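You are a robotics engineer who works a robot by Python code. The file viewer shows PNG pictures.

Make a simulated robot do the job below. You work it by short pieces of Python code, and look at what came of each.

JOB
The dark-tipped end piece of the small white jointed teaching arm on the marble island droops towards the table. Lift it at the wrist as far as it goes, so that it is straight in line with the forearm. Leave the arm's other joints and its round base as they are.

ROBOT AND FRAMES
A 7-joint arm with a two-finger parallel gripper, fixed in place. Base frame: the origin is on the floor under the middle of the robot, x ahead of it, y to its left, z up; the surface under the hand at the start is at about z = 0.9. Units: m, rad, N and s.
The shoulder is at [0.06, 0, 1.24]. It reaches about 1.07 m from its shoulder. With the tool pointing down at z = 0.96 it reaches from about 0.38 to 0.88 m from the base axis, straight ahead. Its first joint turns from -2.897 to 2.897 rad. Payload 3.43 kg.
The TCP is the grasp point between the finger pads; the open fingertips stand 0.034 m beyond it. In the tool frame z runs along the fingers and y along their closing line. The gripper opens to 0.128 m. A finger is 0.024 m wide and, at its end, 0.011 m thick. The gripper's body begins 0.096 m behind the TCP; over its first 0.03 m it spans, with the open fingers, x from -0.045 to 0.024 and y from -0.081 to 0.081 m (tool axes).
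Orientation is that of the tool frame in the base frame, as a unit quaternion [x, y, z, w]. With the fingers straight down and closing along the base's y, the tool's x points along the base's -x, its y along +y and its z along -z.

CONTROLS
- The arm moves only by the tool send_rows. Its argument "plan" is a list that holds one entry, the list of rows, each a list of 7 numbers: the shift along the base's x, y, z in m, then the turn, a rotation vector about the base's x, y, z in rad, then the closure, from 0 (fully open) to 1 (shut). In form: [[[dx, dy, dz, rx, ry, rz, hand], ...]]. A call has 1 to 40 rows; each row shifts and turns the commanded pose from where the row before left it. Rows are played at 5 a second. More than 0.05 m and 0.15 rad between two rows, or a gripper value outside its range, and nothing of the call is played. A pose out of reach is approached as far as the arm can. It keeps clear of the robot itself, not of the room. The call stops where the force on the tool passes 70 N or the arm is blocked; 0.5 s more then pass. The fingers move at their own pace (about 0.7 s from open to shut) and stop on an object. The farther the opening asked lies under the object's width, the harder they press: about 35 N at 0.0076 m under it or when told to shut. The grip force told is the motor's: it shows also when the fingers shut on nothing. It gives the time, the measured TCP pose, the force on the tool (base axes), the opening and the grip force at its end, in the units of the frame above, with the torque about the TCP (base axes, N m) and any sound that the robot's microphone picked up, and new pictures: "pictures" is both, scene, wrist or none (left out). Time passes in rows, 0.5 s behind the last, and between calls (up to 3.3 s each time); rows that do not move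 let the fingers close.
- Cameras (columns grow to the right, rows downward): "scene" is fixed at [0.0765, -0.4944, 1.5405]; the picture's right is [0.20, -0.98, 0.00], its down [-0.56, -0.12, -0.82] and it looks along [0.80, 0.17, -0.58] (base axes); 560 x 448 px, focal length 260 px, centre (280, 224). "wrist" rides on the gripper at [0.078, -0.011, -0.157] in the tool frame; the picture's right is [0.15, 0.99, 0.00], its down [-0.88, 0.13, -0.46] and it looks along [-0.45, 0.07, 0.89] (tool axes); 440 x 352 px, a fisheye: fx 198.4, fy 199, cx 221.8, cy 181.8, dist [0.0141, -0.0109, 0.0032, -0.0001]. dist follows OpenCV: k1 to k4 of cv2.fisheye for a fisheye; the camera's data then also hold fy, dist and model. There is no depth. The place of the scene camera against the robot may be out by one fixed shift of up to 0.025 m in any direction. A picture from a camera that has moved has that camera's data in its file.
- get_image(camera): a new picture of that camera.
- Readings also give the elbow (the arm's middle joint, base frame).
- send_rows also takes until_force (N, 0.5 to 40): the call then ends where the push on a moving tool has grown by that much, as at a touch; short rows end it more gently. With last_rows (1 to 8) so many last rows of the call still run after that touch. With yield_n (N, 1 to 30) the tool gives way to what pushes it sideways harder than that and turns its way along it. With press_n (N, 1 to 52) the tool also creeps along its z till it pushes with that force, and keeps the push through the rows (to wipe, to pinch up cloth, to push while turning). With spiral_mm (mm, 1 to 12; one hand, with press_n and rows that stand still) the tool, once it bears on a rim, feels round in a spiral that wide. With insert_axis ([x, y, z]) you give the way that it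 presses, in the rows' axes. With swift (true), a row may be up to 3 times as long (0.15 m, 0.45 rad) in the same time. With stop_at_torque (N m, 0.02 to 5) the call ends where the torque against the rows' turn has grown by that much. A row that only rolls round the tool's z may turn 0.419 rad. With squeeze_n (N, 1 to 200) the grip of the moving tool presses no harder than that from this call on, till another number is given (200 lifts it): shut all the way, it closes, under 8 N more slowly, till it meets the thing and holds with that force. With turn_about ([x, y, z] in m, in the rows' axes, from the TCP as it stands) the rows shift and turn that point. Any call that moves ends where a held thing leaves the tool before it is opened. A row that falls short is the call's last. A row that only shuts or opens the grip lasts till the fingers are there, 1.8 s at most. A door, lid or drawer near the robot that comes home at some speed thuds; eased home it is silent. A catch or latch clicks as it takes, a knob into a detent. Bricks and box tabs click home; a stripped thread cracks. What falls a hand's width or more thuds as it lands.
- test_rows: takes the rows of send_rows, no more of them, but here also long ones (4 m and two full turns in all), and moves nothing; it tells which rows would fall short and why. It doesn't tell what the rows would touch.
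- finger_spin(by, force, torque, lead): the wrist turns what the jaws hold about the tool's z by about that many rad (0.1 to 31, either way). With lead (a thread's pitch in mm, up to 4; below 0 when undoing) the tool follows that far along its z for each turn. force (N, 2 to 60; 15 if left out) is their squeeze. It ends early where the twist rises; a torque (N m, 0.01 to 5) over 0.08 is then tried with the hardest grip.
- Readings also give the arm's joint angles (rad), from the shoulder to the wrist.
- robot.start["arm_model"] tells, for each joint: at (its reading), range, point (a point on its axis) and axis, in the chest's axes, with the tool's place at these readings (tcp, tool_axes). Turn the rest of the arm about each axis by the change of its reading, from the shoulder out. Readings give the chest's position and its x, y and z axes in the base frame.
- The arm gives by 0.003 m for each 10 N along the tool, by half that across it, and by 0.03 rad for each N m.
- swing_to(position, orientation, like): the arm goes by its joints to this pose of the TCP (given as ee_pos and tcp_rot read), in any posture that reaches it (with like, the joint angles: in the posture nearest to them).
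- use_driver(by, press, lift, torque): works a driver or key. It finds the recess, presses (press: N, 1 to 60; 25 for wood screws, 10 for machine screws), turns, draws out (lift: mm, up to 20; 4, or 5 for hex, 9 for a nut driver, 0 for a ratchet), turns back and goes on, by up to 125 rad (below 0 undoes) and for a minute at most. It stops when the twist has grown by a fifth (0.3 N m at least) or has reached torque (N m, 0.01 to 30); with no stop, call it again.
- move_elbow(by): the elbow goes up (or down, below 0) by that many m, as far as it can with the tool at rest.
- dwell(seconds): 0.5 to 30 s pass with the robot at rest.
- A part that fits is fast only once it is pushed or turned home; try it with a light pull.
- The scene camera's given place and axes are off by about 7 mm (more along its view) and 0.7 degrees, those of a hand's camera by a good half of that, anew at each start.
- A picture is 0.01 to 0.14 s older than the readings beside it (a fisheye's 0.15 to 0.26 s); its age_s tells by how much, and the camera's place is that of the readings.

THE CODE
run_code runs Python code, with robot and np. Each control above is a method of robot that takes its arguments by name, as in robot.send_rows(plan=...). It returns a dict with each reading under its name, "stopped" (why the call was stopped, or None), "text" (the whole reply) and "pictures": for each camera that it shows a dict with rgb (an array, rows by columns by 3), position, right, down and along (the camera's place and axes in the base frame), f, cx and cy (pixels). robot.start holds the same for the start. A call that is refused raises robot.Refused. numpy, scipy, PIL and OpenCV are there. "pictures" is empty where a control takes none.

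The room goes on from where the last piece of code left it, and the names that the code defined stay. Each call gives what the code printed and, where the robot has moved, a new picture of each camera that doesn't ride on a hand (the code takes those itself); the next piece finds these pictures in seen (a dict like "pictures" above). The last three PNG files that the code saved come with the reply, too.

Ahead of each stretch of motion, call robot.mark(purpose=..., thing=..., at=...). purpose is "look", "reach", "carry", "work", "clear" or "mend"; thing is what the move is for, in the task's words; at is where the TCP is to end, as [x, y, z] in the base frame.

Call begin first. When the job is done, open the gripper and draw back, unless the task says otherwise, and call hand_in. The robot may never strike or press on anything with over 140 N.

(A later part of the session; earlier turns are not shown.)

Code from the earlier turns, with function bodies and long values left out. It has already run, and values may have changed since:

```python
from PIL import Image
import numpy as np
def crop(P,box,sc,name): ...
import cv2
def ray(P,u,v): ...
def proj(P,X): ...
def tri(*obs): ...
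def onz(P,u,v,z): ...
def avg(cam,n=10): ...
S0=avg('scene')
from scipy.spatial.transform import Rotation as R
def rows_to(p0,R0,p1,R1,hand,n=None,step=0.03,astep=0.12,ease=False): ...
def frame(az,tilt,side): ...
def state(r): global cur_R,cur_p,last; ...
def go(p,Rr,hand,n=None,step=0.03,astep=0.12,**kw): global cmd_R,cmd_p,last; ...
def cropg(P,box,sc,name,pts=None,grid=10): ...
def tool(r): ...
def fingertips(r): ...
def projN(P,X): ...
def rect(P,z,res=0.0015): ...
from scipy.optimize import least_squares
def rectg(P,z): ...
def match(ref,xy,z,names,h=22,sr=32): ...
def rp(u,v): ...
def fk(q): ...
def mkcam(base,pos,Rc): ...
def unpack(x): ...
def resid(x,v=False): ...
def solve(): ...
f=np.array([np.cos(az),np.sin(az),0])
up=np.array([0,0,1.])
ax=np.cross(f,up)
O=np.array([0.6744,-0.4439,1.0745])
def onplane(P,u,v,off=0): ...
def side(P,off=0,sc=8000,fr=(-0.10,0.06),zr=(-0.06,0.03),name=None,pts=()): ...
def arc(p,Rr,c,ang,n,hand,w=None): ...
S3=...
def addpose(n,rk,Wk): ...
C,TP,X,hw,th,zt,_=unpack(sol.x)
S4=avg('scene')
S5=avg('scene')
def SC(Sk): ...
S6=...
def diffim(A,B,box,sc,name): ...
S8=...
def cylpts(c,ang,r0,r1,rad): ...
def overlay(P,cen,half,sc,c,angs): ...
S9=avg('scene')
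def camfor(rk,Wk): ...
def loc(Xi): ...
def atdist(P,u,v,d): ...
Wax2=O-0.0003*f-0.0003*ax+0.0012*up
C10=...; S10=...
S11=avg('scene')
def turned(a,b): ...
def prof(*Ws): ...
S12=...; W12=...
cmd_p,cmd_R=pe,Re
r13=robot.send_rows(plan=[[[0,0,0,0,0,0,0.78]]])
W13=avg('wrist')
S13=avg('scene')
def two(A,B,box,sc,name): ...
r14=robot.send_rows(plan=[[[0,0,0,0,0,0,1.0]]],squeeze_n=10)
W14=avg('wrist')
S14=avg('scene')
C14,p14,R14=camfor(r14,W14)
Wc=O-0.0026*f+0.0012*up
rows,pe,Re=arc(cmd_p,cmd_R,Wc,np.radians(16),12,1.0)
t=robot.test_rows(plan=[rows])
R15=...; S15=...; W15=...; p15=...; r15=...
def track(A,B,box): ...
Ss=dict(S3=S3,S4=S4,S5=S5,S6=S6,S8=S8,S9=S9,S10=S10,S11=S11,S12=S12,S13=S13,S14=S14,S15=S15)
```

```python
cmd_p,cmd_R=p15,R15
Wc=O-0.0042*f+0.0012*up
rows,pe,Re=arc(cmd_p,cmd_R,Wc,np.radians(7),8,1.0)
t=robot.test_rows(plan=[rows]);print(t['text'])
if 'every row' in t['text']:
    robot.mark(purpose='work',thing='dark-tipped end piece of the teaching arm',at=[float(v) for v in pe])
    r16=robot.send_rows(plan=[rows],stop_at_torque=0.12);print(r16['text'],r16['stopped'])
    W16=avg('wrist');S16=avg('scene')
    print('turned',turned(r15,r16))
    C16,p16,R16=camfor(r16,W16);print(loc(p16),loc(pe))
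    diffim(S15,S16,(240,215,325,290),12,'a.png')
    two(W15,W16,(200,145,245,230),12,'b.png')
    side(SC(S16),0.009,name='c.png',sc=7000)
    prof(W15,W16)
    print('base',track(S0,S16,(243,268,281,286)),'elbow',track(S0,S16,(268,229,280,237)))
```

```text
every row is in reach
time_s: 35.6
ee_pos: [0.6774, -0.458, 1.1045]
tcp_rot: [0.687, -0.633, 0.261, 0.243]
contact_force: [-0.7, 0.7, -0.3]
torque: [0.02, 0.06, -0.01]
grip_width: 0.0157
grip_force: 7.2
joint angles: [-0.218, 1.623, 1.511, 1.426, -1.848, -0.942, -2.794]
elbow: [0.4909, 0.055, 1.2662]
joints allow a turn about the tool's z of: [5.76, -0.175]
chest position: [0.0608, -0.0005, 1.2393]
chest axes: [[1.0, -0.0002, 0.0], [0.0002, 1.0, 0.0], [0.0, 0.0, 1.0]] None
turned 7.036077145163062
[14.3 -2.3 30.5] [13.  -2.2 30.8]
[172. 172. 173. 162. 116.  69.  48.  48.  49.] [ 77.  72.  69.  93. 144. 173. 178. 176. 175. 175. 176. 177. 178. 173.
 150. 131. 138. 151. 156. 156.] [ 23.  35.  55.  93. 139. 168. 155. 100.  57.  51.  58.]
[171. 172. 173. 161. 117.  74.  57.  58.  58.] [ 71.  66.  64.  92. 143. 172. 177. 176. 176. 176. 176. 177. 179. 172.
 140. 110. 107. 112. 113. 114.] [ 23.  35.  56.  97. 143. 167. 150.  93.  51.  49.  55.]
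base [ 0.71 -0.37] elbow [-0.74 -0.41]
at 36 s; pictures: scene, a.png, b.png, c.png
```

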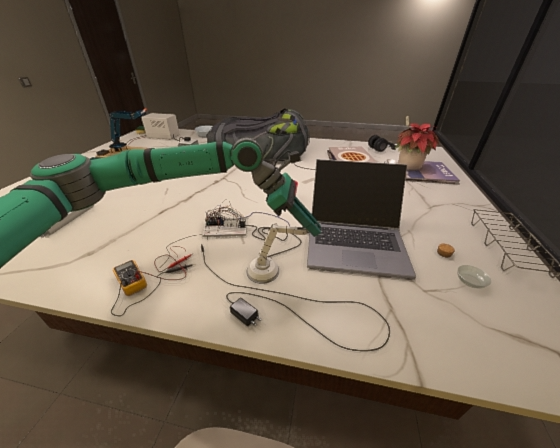

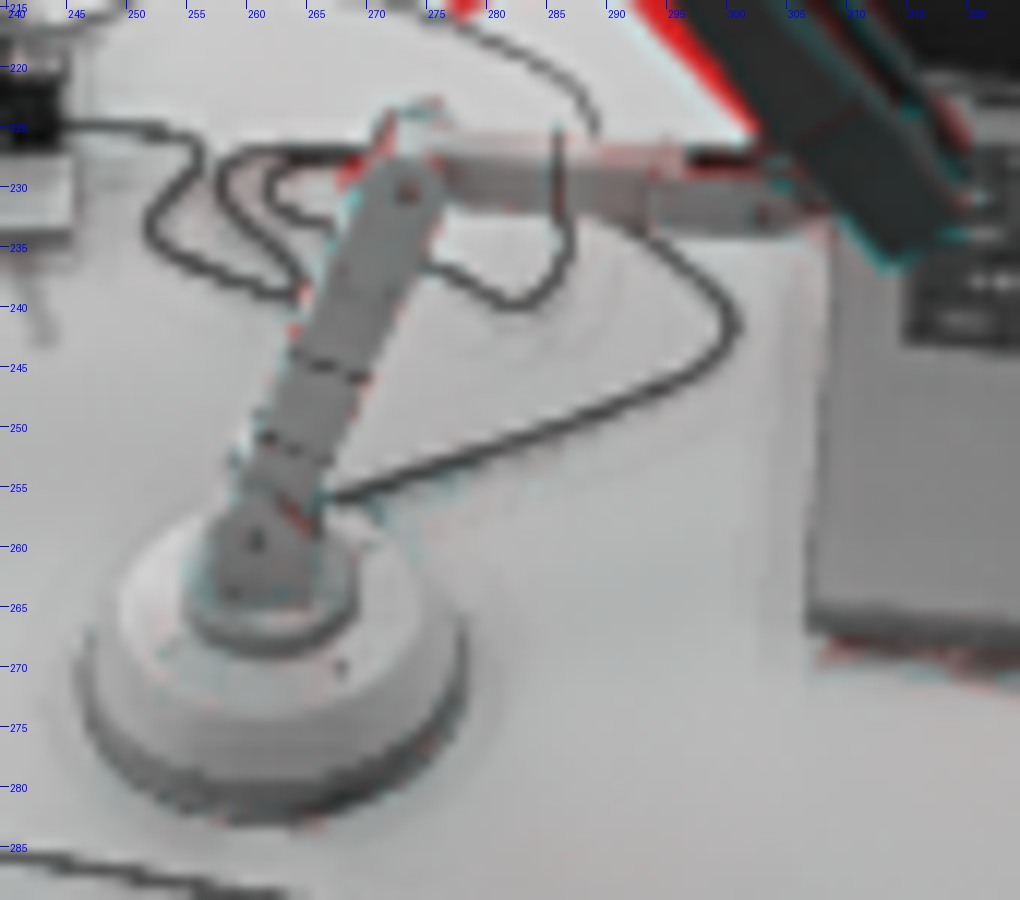

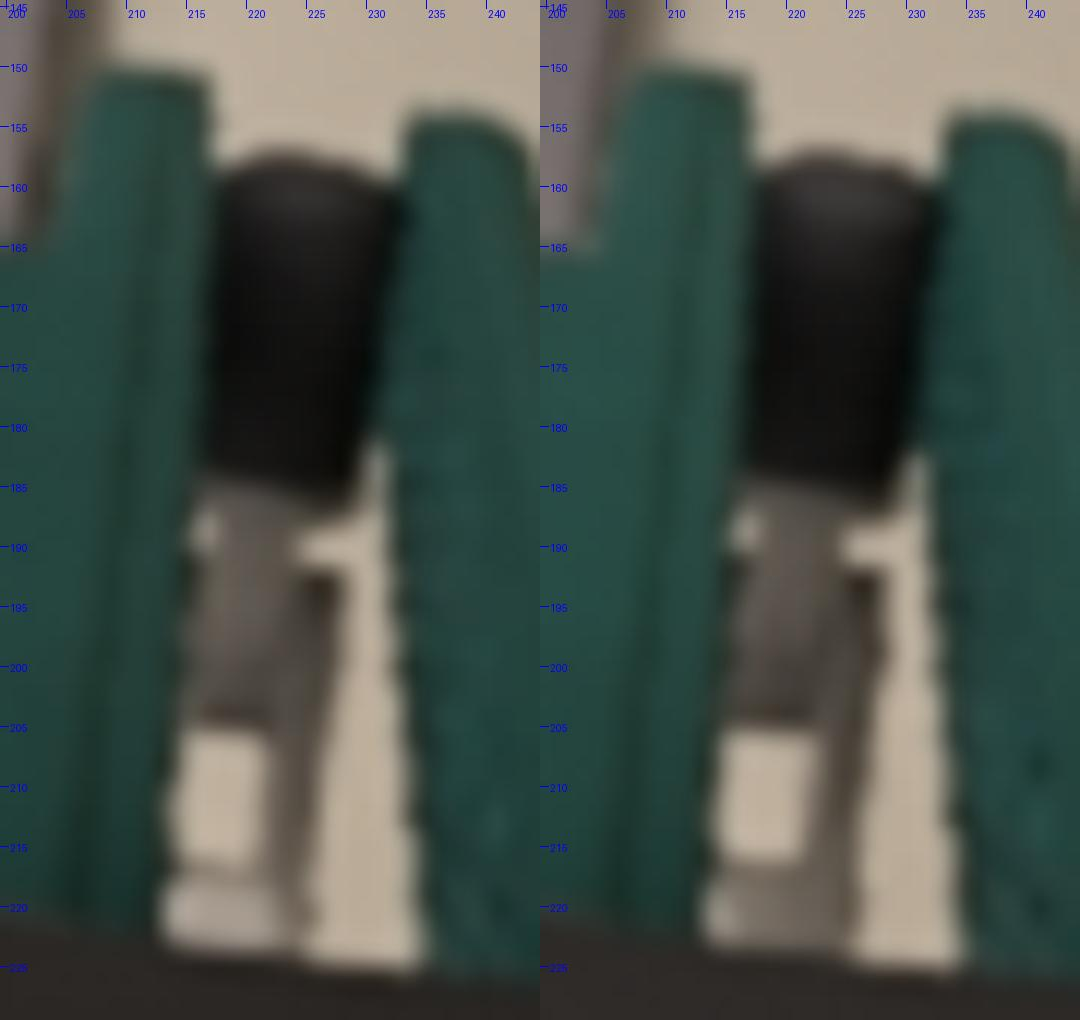

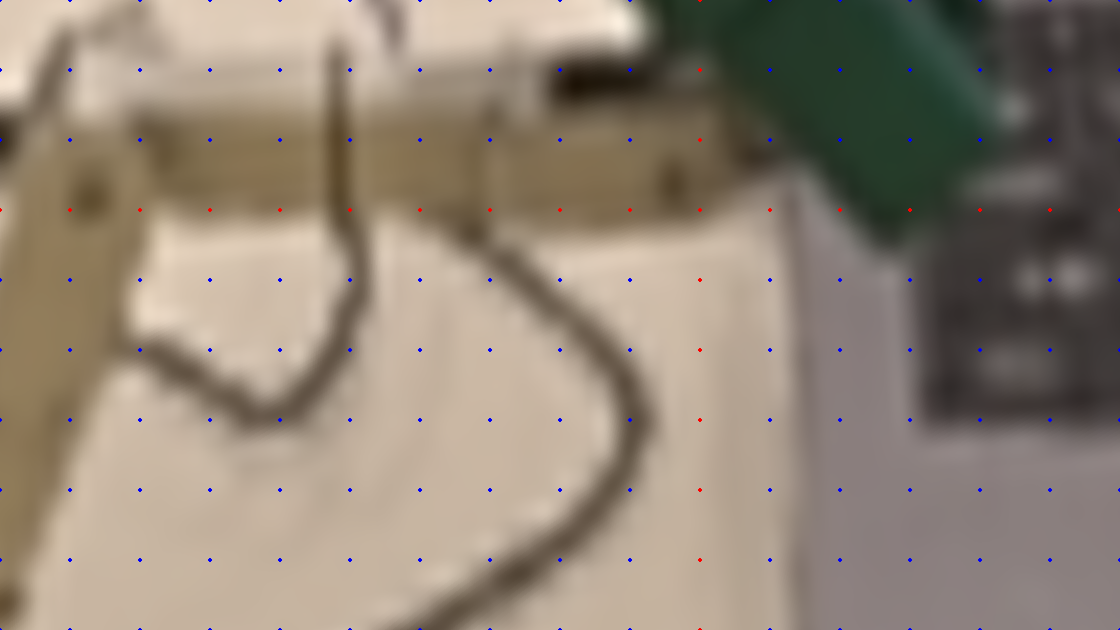

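```python
cmd_p,cmd_R=pe,Re
Wc=O-0.0038*f+0.0012*up
rows,pe,Re=arc(cmd_p,cmd_R,Wc,np.radians(15),12,1.0)
t=robot.test_rows(plan=[rows]);print(t['text'])
if 'every row' in t['text']:
    robot.mark(purpose='work',thing='dark-tipped end piece of the teaching arm',at=[float(v) for v in pe])
    r17=robot.send_rows(plan=[rows],stop_at_torque=0.11);print(r17['text'],r17['stopped'])
    W17=avg('wrist');S17=avg('scene')
    print('turned',turned(r16,r17))
    C17,p17,R17=camfor(r17,W17);print(loc(p17),loc(pe))
    diffim(S16,S17,(240,215,325,290),12,'a.png')
    two(W16,W17,(200,145,245,230),12,'b.png')
    side(SC(S17),0.009,name='c.png',sc=7000)
    prof(W16,W17)
    print('base',track(S0,S17,(243,268,281,286)),'elbow',track(S0,S17,(268,229,280,237)))
```

```text
every row is in reach
time_s: 38.8
ee_pos: [0.676, -0.4489, 1.1101]
tcp_rot: [0.647, -0.597, 0.347, 0.323]
contact_force: [0.4, -1.6, 0.5]
torque: [-0.01, 0.02, -0.09]
grip_width: 0.0157
grip_force: 7.4
joint angles: [-0.328, 1.48, 1.449, 1.538, -1.843, -0.756, -2.705]
elbow: [0.4807, 0.1016, 1.2053]
joints allow a turn about the tool's z of: [5.76, -0.873]
chest position: [0.0603, -0.0005, 1.2393]
chest axes: [[1.0, 0.0018, 0.0], [-0.0018, 1.0, 0.0], [0.0, 0.0, 1.0]] None
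turned 14.86576615449174
[ 5.6 -0.7 35.1] [ 4.8 -2.2 34.2]
[171. 172. 173. 161. 117.  74.  57.  58.  58.] [ 71.  66.  64.  92. 143. 172. 177. 176. 176. 176. 176. 177. 179. 172.
 140. 110. 107. 112. 113. 114.] [ 23.  35.  56.  97. 143. 167. 150.  93.  51.  49.  55.]
[168. 169. 169. 159. 120.  81.  64.  62.  62.] [ 57.  53.  54.  84. 137. 169. 174. 174. 175. 175. 168. 141.  90.  65.
  69.  72.  73.  73.  74.  74.] [ 27.  41.  55.  84. 135. 171. 159. 100.  50.  41.  43.]
base [ 0.82 -0.32] elbow [-1.01 -1.16]
at 39 s; pictures: scene, a.png, b.png, c.png
```

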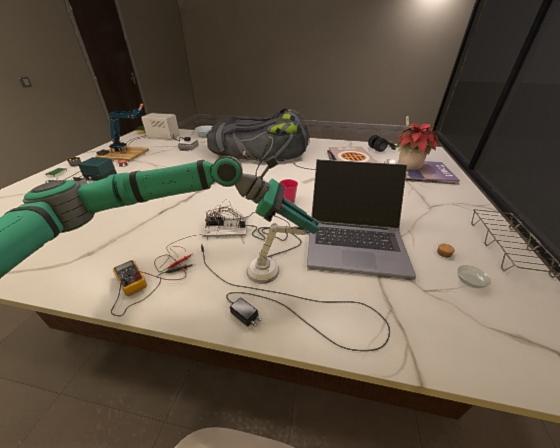

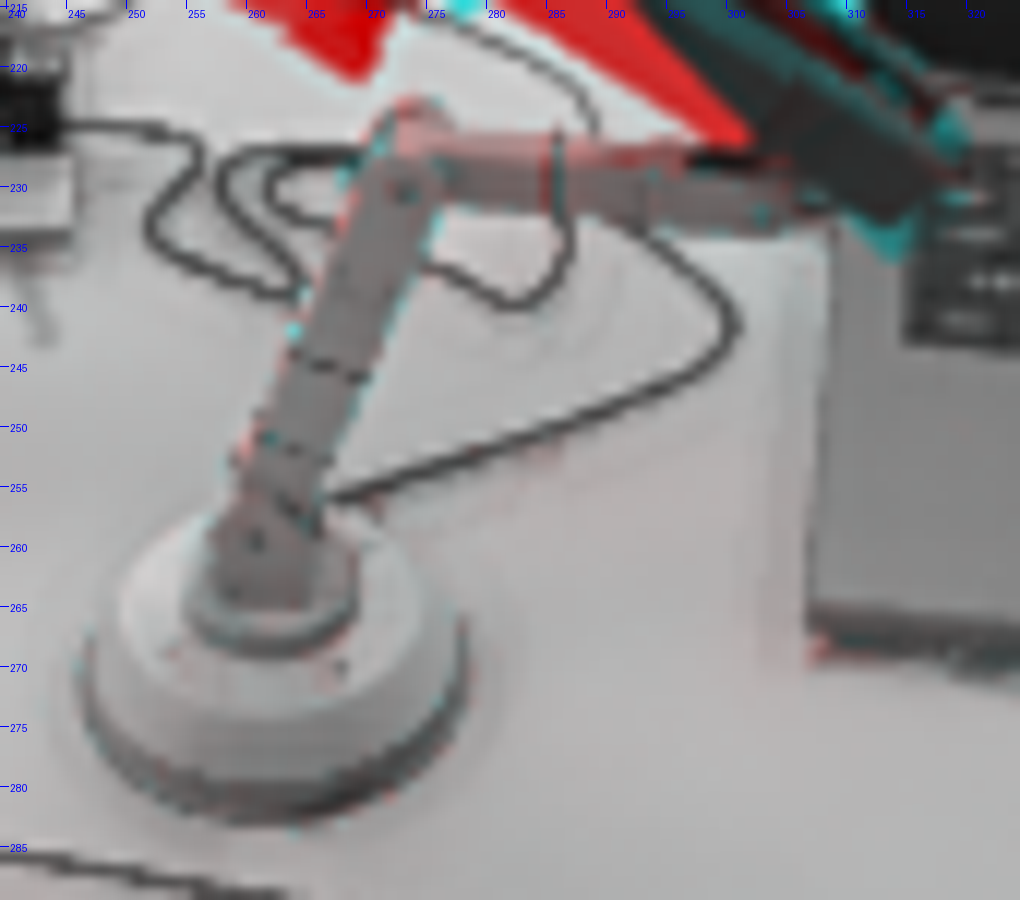

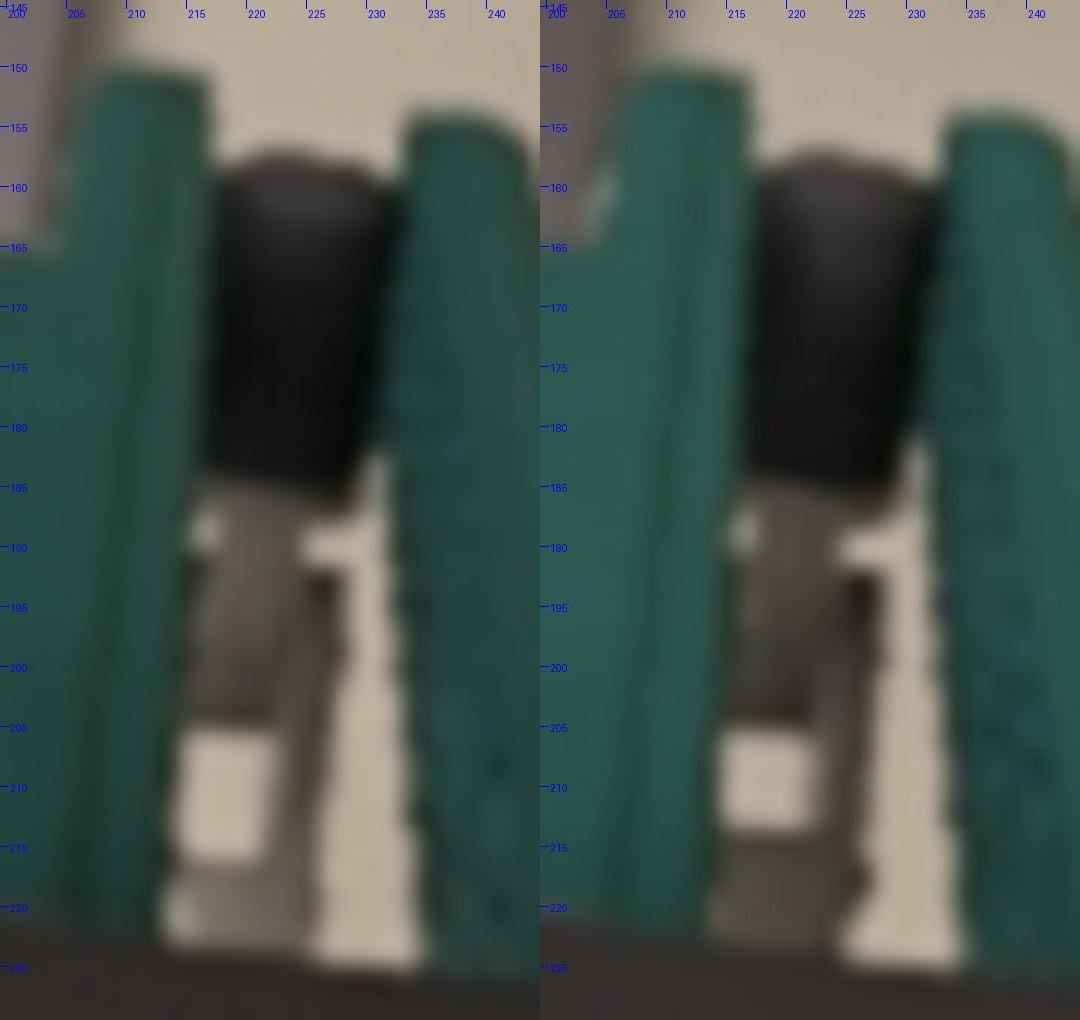

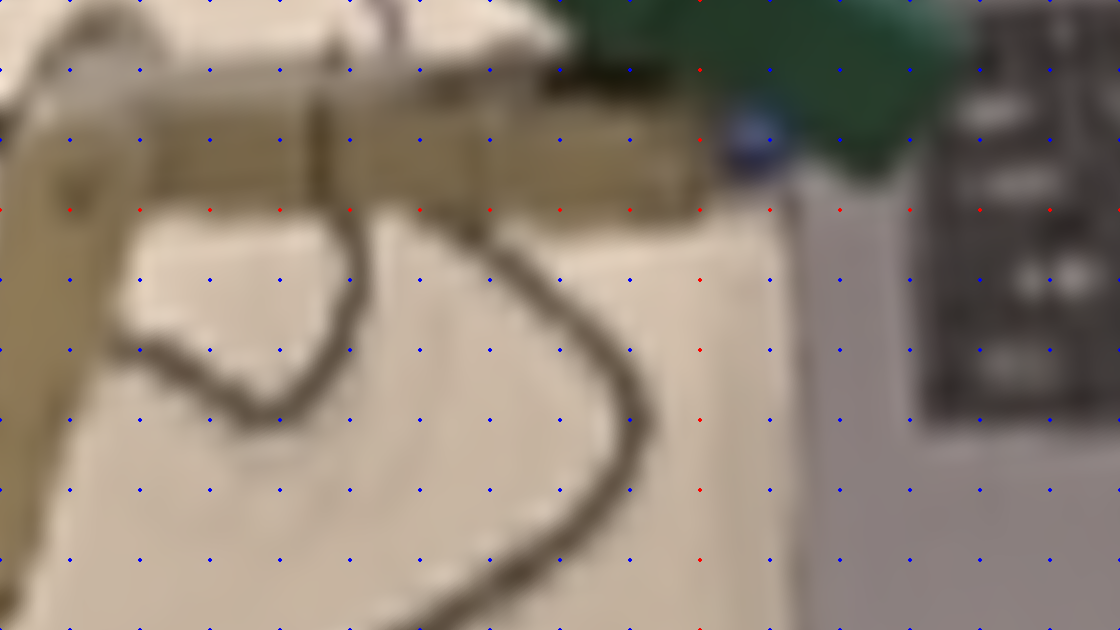

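```python
cmd_p,cmd_R=pe,Re
robot.mark(purpose='clear',thing='dark-tipped end piece of the teaching arm',at=[float(v) for v in cmd_p])
r18=robot.send_rows(plan=[[[0,0,0,0,0,0,0.78]]]);print(r18['text'])
W18=avg('wrist');S18=avg('scene')
two(S17,S18,(295,215,325,242),20,'a.png')
two(W17,W18,(200,145,245,230),12,'b.png')
diffim(S17,S18,(240,215,325,290),12,'c.png')
prof(W17,W18)
print('base',track(S0,S18,(243,268,281,286)),'elbow',track(S0,S18,(268,229,280,237)))
```

```text
time_s: 39.5
ee_pos: [0.6772, -0.4493, 1.1095]
tcp_rot: [0.647, -0.597, 0.347, 0.323]
contact_force: [1.2, -0.7, -0.2]
mean force: [0.16, -0.04, 0.33]
torque: [-0.01, 0.04, 0.0]
grip_width: 0.0285
grip_force: 0.0
joint angles: [-0.33, 1.48, 1.449, 1.538, -1.84, -0.756, -2.707]
elbow: [0.4825, 0.1034, 1.2056]
joints allow a turn about the tool's z of: [5.76, -0.873]
chest position: [0.0609, -0.0005, 1.2393]
chest axes: [[1.0, 0.0002, 0.0], [-0.0002, 1.0, 0.0], [0.0, 0.0, 1.0]]
[168. 169. 169. 159. 120.  81.  64.  62.  62.] [ 57.  53.  54.  84. 137. 169. 174. 174. 175. 175. 168. 141.  90.  65.
  69.  72.  73.  73.  74.  74.] [ 27.  41.  55.  84. 135. 171. 159. 100.  50.  41.  43.]
[172. 171. 173. 176. 166. 119.  71.  59.  64.] [ 51.  47.  44.  56.  95. 143. 174. 179. 178. 178. 177. 163. 125.  89.
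  76.  77.  78.  78.  79.  79.] [ 27.  45.  65.  82. 120. 159. 176. 159. 118.  88.  85.]
base [ 0.85 -0.33] elbow [-1.36 -0.88]
at 39 s; pictures: scene, a.png, b.png, c.png
```

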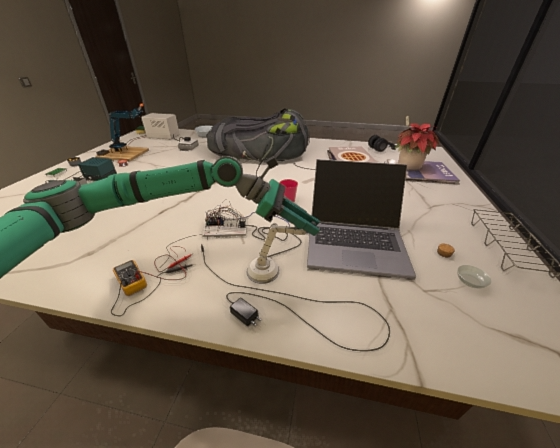

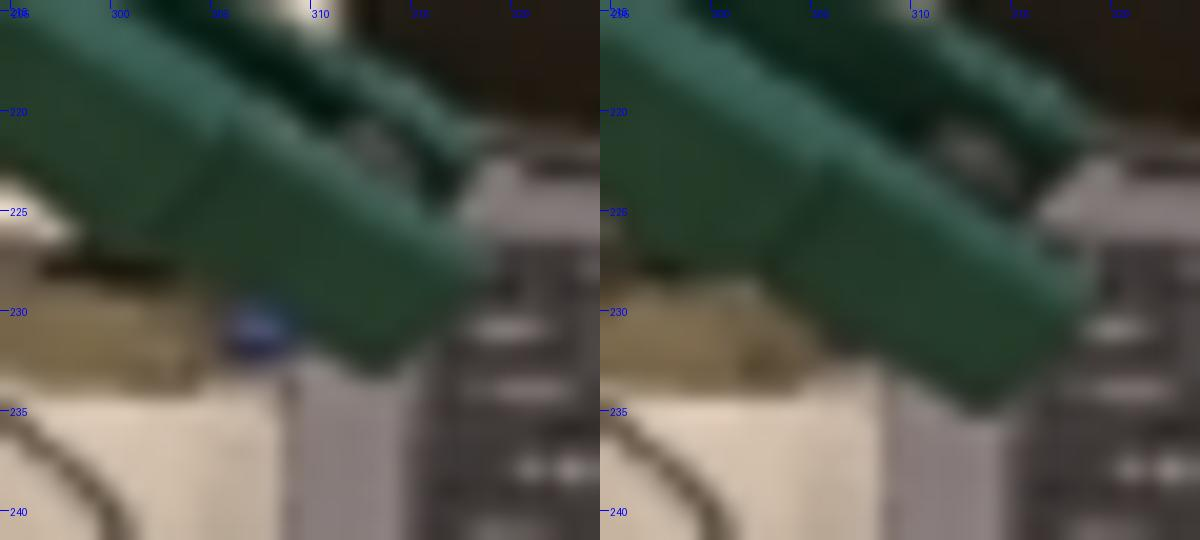

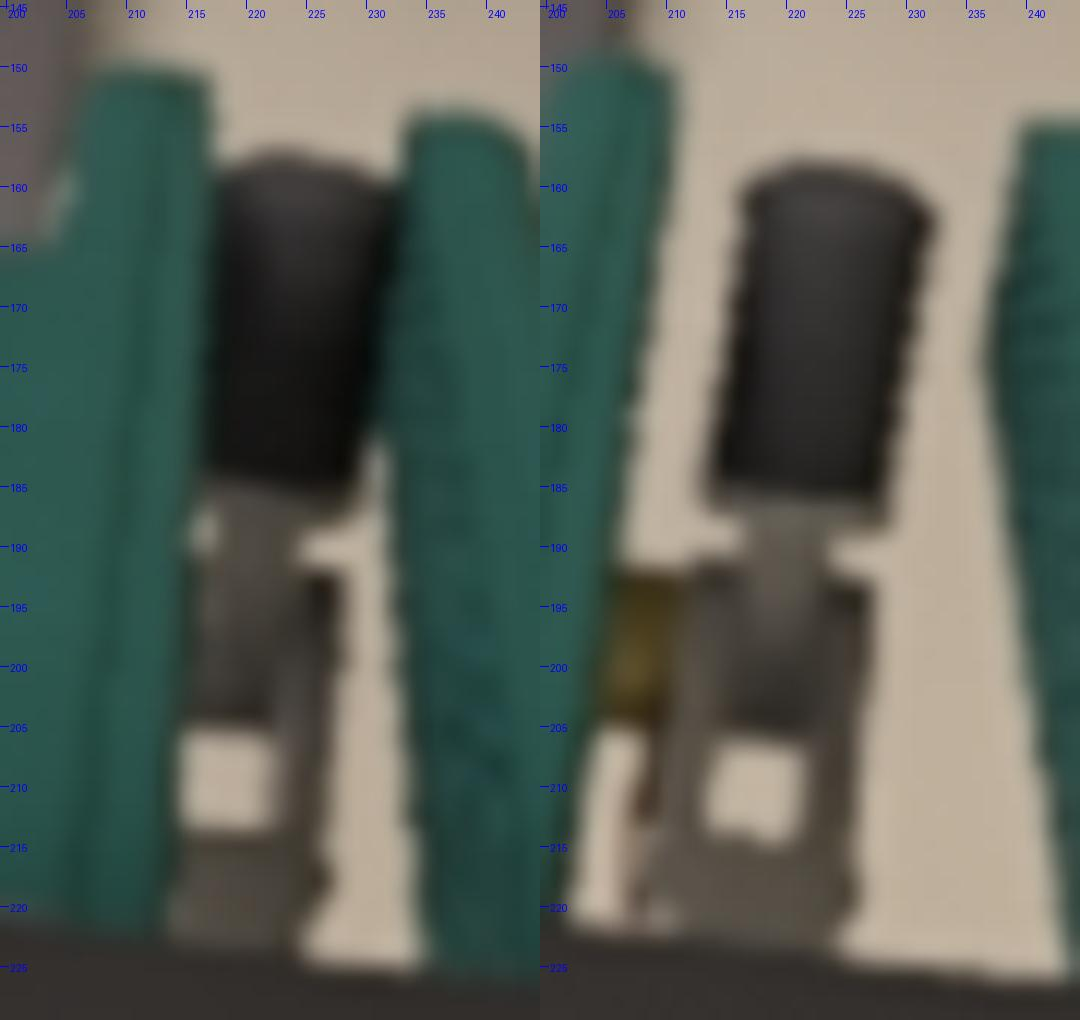

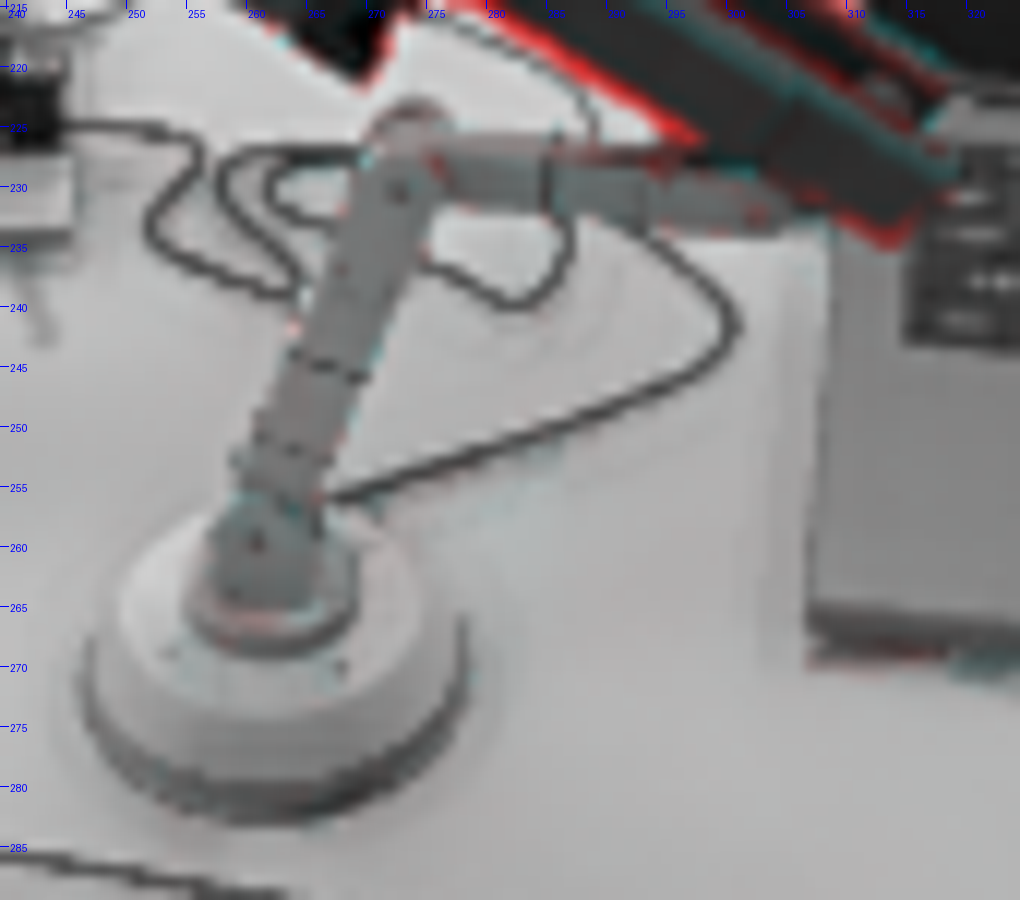

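```python
from scipy.ndimage import map_coordinates
def edges(Sk,v=False):
    g=Sk['rgb'].astype(float)[...,2];out={}
    def cross(p):  # sub-pixel place of the dark->light step in profile p
        lo=np.median(p[:2]);hi=np.median(p[-2:]);return -0.5+np.clip((hi-p)/(hi-lo),-0.1,1.1).sum()
    P=[]
    for r_ in [239,240,241,242,243,248,249,250,251]:
        c=int(round(274.0-(r_-239)*0.5));p=g[r_,c-3:c+5];P.append((c-3+cross(p),r_))
    Q=np.array([onplane(C['S'],u,v_,0.012) for u,v_ in P]);k=np.polyfit(Q[:,1],Q[:,0],1)
    out['upper_deg']=round(float(np.degrees(np.arctan(k[0]))),2);out['upper_f@-50']=round(float(np.polyval(k,-50)),1)
    def low(cols,off):
        P=[]
        for c in cols:
            r_=int(round(232.5+(c-279)*0.08));p=g[r_-2:r_+4,c];P.append((c,r_-2+cross(p)))
        return np.mean([onplane(C['S'],u,v_,off) for u,v_ in P],0).round(1)
    out['fore_near']=low(range(279,284),0.006);out['fore_far']=low(range(299,302),0.008)
    return out
Ss.update(S16=S16,S17=S17,S18=S18)
print('S0',edges(S0))
for n,Sk in Ss.items():print(n,edges(Sk))
C18,p18,R18=camfor(r18,W18);C13,_,_=camfor(r13,W13)
d=np.linalg.norm(Wax2-ax*0.0125-C10['position'])
print('pot10',loc(atdist(C10,206.3,198.3,d)),'pot18',loc(atdist(C18,207.0,198.5,d)),'hand',loc(p18),loc(cmd_p))
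two(S0,S18,(240,215,325,290),7,'a.png')
```

```text
S0 {'upper_deg': 22.17, 'upper_f@-50': -93.9, 'fore_near': array([-66. ,  -7.2]), 'fore_far': array([-11.8,  -7.5])}
S3 {'upper_deg': 22.38, 'upper_f@-50': -94.0, 'fore_near': array([-66. ,  -7.3]), 'fore_far': array([-11.8,  -7.4])}
S4 {'upper_deg': 20.41, 'upper_f@-50': -94.4, 'fore_near': array([-66. ,  -7.3]), 'fore_far': array([-11.8,  -7.9])}
S5 {'upper_deg': 20.77, 'upper_f@-50': -94.9, 'fore_near': array([-66. ,  -7.3]), 'fore_far': array([-11.8,  -8.1])}
S6 {'upper_deg': 21.28, 'upper_f@-50': -94.3, 'fore_near': array([-66. ,  -6.9]), 'fore_far': array([-11.8,  -7.9])}
S8 {'upper_deg': 19.95, 'upper_f@-50': -94.5, 'fore_near': array([-66.1,  -5.6]), 'fore_far': array([-11.9,  -6.4])}
S9 {'upper_deg': 20.41, 'upper_f@-50': -94.5, 'fore_near': array([-66.1,  -4.6]), 'fore_far': array([-12.1,  -2.5])}
S10 {'upper_deg': 20.29, 'upper_f@-50': -94.6, 'fore_near': array([-66.1,  -5.7]), 'fore_far': array([-11.9,  -5.5])}
S11 {'upper_deg': 20.21, 'upper_f@-50': -94.5, 'fore_near': array([-66.1,  -5.2]), 'fore_far': array([-12. ,  -4.6])}
S12 {'upper_deg': 17.92, 'upper_f@-50': -95.3, 'fore_near': array([-66.1,  -4.2]), 'fore_far': array([-12. ,  -4.4])}
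S13 {'upper_deg': 18.04, 'upper_f@-50': -95.3, 'fore_near': array([-66.1,  -4.2]), 'fore_far': array([-12. ,  -4.3])}
S14 {'upper_deg': 18.09, 'upper_f@-50': -95.3, 'fore_near': array([-66.1,  -4.2]), 'fore_far': array([-12. ,  -4.6])}
S15 {'upper_deg': 17.8, 'upper_f@-50': -95.5, 'fore_near': array([-66.1,  -4. ]), 'fore_far': array([-12. ,  -4.1])}
S16 {'upper_deg': 17.8, 'upper_f@-50': -95.2, 'fore_near': array([-66.1,  -4. ]), 'fore_far': array([-12. ,  -4.1])}
S17 {'upper_deg': 17.38, 'upper_f@-50': -96.2, 'fore_near': array([-66.1,  -3.7]), 'fore_far': array([-12. ,  -3.5])}
S18 {'upper_deg': 17.58, 'upper_f@-50': -96.3, 'fore_near': array([-66.1,  -3.8]), 'fore_far': array([-12.,  -4.])}
pot10 [ -1.  -12.7   1.3] pot18 [ -3.1 -14.2   1. ] hand [ 5.1 -2.  34.7] [ 4.8 -2.2 34.2]
at 39 s; pictures: a.png
```

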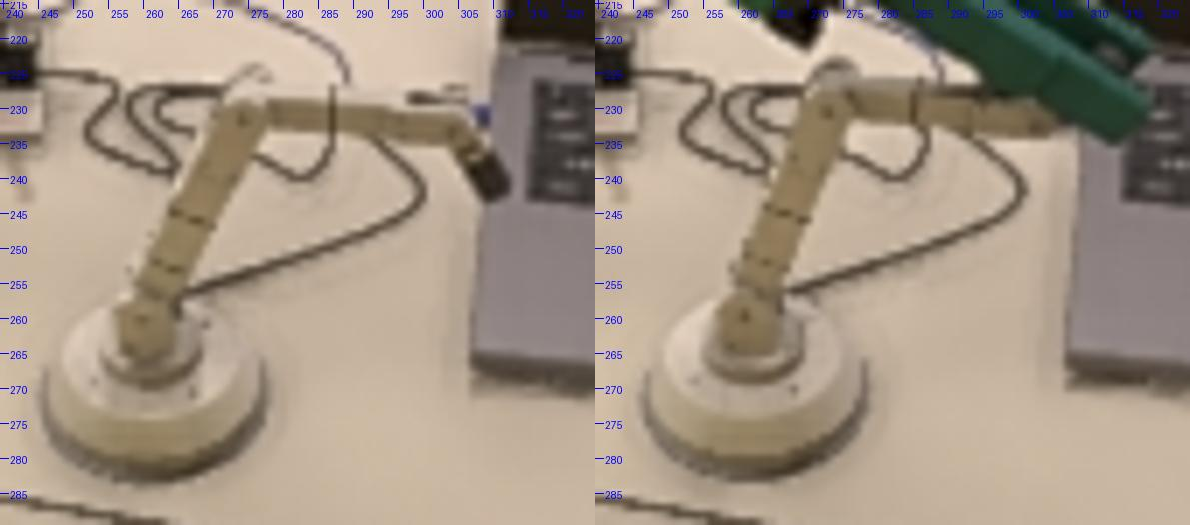

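```python
d=-ax*0.0008
robot.mark(purpose='mend',thing='dark-tipped end piece of the teaching arm',at=[float(v) for v in cmd_p+d])
r19=robot.send_rows(plan=[[[*map(float,d),0,0,0,1.0]]+[[0,0,0,0,0,0,1.0]]*2],squeeze_n=8);print(r19['text']);cmd_p=cmd_p+d
W19=avg('wrist');S19=avg('scene');print(edges(S19))
def arc_shift(p,Rr,c,angs,shifts,hand):
    rows=[];pp=np.array(p);a0=0
    for a,s in zip(angs,shifts):
        pn=c+s+R.from_rotvec(ax*a).apply(np.array(p)-c);rows.append([*map(float,pn-pp),*map(float,ax*(a-a0)),hand]);pp=pn;a0=a
    return rows,pp,R.from_rotvec(ax*a0)*Rr
Wc=O-0.0045*f+0.0015*up
n=16;w=np.array([0.4,0.7]+[1]*(n-4)+[0.7,0.4]);s=np.cumsum(w)/w.sum()
sf=np.interp(s,[0,0.1,0.55,1],[0,0,0.0068,0.0068]);sz=np.interp(s,[0,0.1,0.55,0.7,1],[0,-0.002,-0.008,-0.008,-0.002])
rows,pe,Re=arc_shift(cmd_p,cmd_R,Wc,-np.radians(35)*s,[f*a+up*b for a,b in zip(sf,sz)],1.0)
t=robot.test_rows(plan=[rows]);print(t['text'])
if 'every row' in t['text'] and r19['grip_force']>5 and abs(r19['grip_width']-0.0157)<0.001:
    robot.mark(purpose='mend',thing='dark-tipped end piece of the teaching arm',at=[float(v) for v in pe])
    r20=robot.send_rows(plan=[rows]);print(r20['text']);cmd_p,cmd_R=pe,Re
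    W20=avg('wrist');S20=avg('scene')
    print('turned',turned(r19,r20))
    C20,p20,R20=camfor(r20,W20);print(loc(p20),loc(pe))
    diffim(S0,S20,(240,215,325,290),12,'a.png')
    two(W19,W20,(200,145,245,230),12,'b.png')
    side(SC(S20),0.009,name='c.png',sc=7000)
    print(edges(S20),'base',track(S0,S20,(243,268,281,286)),'elbow',track(S0,S20,(268,229,280,237)))
```

```text
time_s: 41.4
ee_pos: [0.6771, -0.4493, 1.109]
tcp_rot: [0.647, -0.597, 0.347, 0.323]
contact_force: [0.8, -0.3, 0.5]
mean force: [0.44, -0.33, 0.36]
torque: [-0.04, 0.0, -0.02]
grip_width: 0.0158
grip_force: 6.1
joint angles: [-0.33, 1.478, 1.449, 1.538, -1.84, -0.756, -2.705]
elbow: [0.4825, 0.1034, 1.2056]
joints allow a turn about the tool's z of: [5.76, -0.873]
chest position: [0.0609, -0.0005, 1.2393]
chest axes: [[1.0, 0.0002, 0.0], [-0.0002, 1.0, 0.0], [0.0, 0.0, 1.0]]
{'upper_deg': 17.98, 'upper_f@-50': -96.4, 'fore_near': array([-66.1,  -3.8]), 'fore_far': array([-12.,  -4.])}
every row is in reach
time_s: 45.2
ee_pos: [0.6794, -0.4718, 1.0962]
tcp_rot: [0.721, -0.666, 0.14, 0.132]
contact_force: [-0.6, 0.3, 0.0]
torque: [-0.02, 0.05, 0.03]
grip_width: 0.0158
grip_force: 6.2
joint angles: [-0.007, 1.74, 1.611, 1.189, -1.869, -1.232, -2.808]
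elbow: [0.4872, -0.0391, 1.3121]
joints allow a turn about the tool's z of: [5.76, -0.175]
chest position: [0.0603, -0.0005, 1.2393]
chest axes: [[1.0, 0.0016, 0.0001], [-0.0016, 1.0, 0.0001], [-0.0001, -0.0001, 1.0]]
turned -34.54371354014974
[28.6 -2.4 21.6] [28.6 -3.  20.9]
{'upper_deg': 20.53, 'upper_f@-50': -91.2, 'fore_near': array([-66.1,  -4.7]), 'fore_far': array([-11.9,  -5.6])} base [ 1.18 -0.41] elbow [ 0.62 -0.47]
at 45 s; pictures: scene, a.png, b.png, c.png
```

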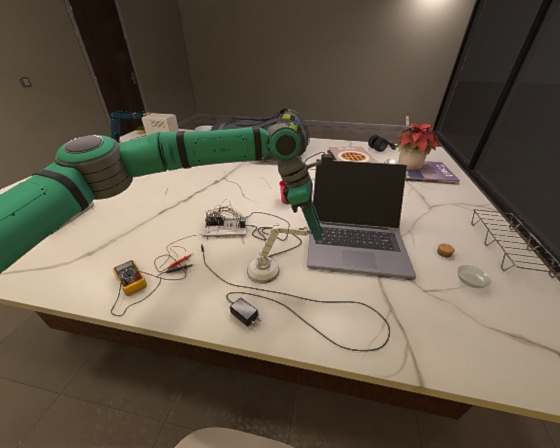

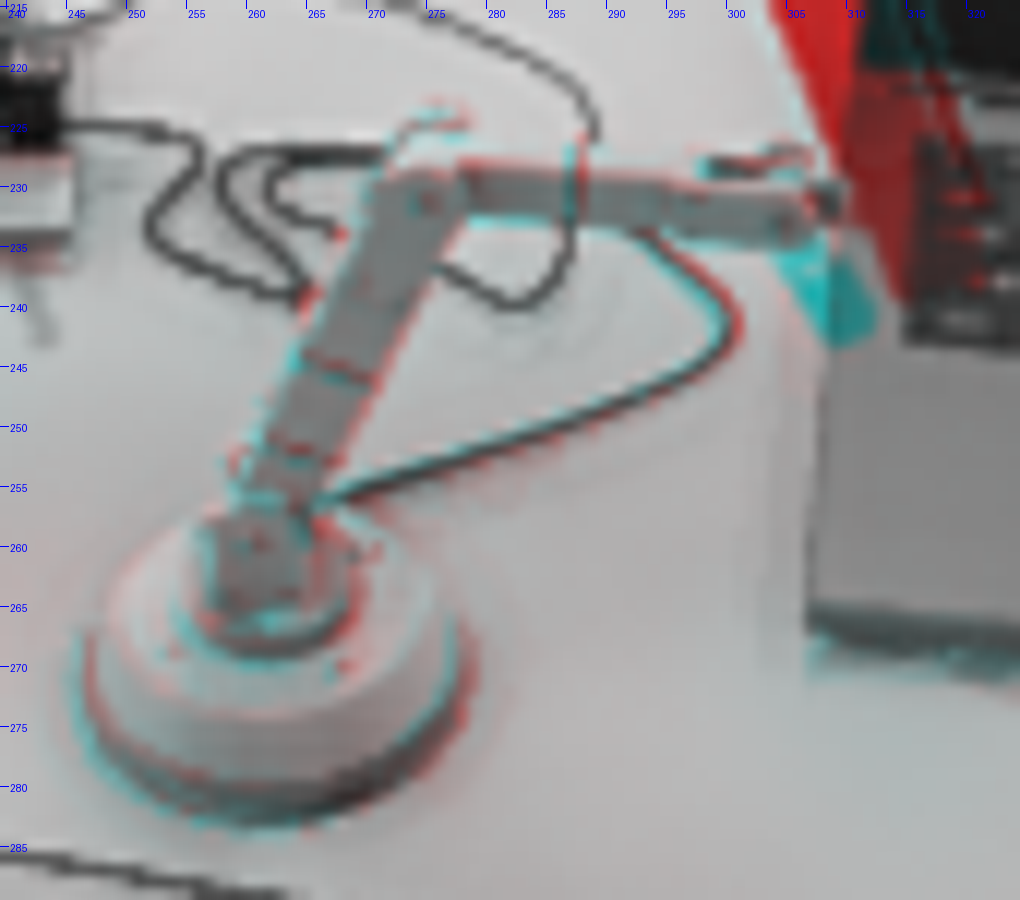

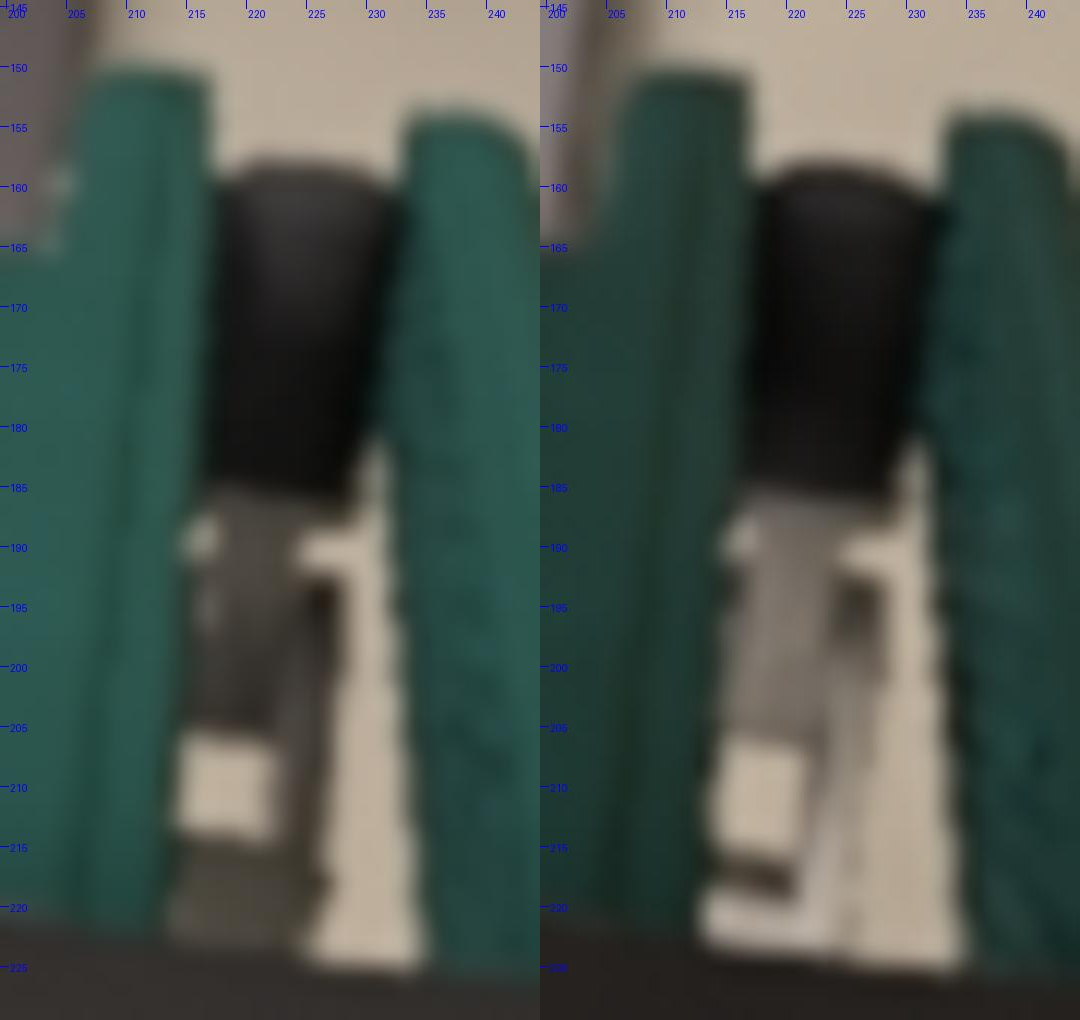

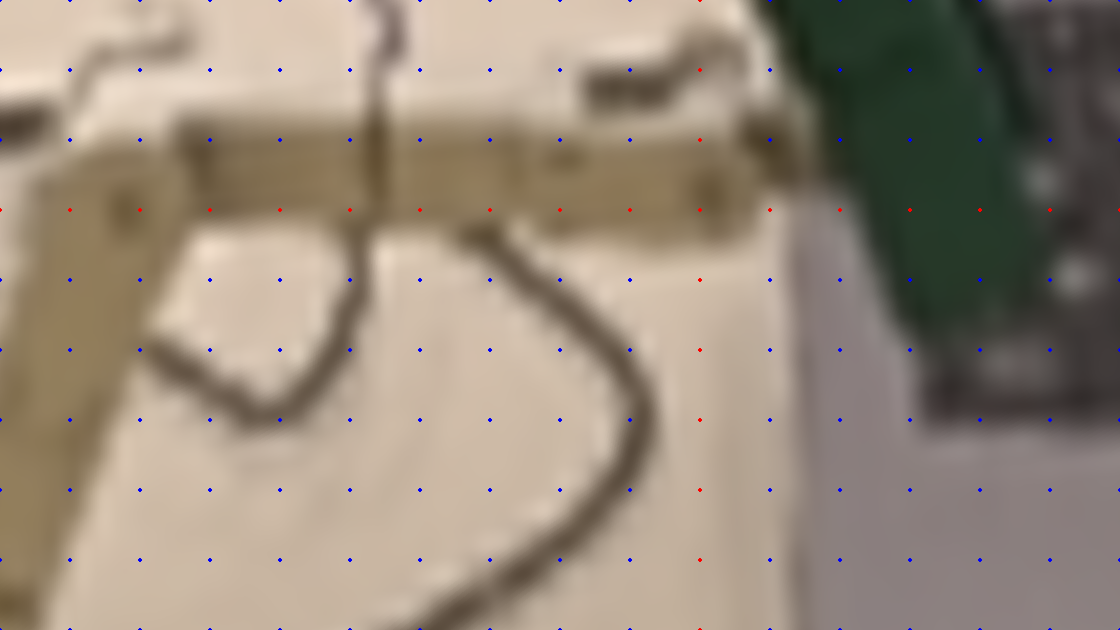

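```python
Wc=O+0.0022*f-0.0002*up
n=6;w=np.array([0.6,1,1,1,0.7,0.4]);s=np.cumsum(w)/w.sum()
rows,pe,Re=arc_shift(cmd_p,cmd_R,Wc,-np.radians(7.5)*s,[ax*0.0007*k+f*0.0005*k for k in s],1.0)
t=robot.test_rows(plan=[rows]);print(t['text'])
if 'every row' in t['text']:
    robot.mark(purpose='work',thing='dark-tipped end piece of the teaching arm',at=[float(v) for v in pe])
    r21=robot.send_rows(plan=[rows]);print(r21['text']);cmd_p,cmd_R=pe,Re
    W21=avg('wrist');S21=avg('scene')
    print('turned',turned(r19,r21))
    C21,p21,R21=camfor(r21,W21);print(loc(p21),loc(pe))
    diffim(S0,S21,(240,215,325,290),12,'a.png')
    side(SC(S21),0.009,name='c.png',sc=7000)
    print(edges(S21),'base',track(S0,S21,(243,268,281,286)),'elbow',track(S0,S21,(268,229,280,237)))
```

```text
every row is in reach
time_s: 46.8
ee_pos: [0.6793, -0.4757, 1.0928]
tcp_rot: [0.728, -0.674, 0.092, 0.087]
contact_force: [-0.6, 0.2, 0.0]
torque: [0.04, 0.03, -0.04]
grip_width: 0.0158
grip_force: 6.6
joint angles: [0.084, 1.772, 1.67, 1.075, -1.885, -1.342, -2.787]
elbow: [0.4801, -0.0775, 1.3249]
joints allow a turn about the tool's z of: [5.76, -0.175]
chest position: [0.0609, -0.0006, 1.2393]
chest axes: [[1.0, 0.0002, 0.0], [-0.0002, 1.0, 0.0], [0.0, 0.0, 1.0]]
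turned -42.019395966297424
[31.4 -2.5 18.3] [31.7 -2.3 17.3]
{'upper_deg': 22.45, 'upper_f@-50': -90.9, 'fore_near': array([-66.1,  -4.9]), 'fore_far': array([-11.9,  -5.3])} base [ 1.34 -0.44] elbow [ 0.98 -0.43]
at 47 s; pictures: scene, a.png, c.png
```

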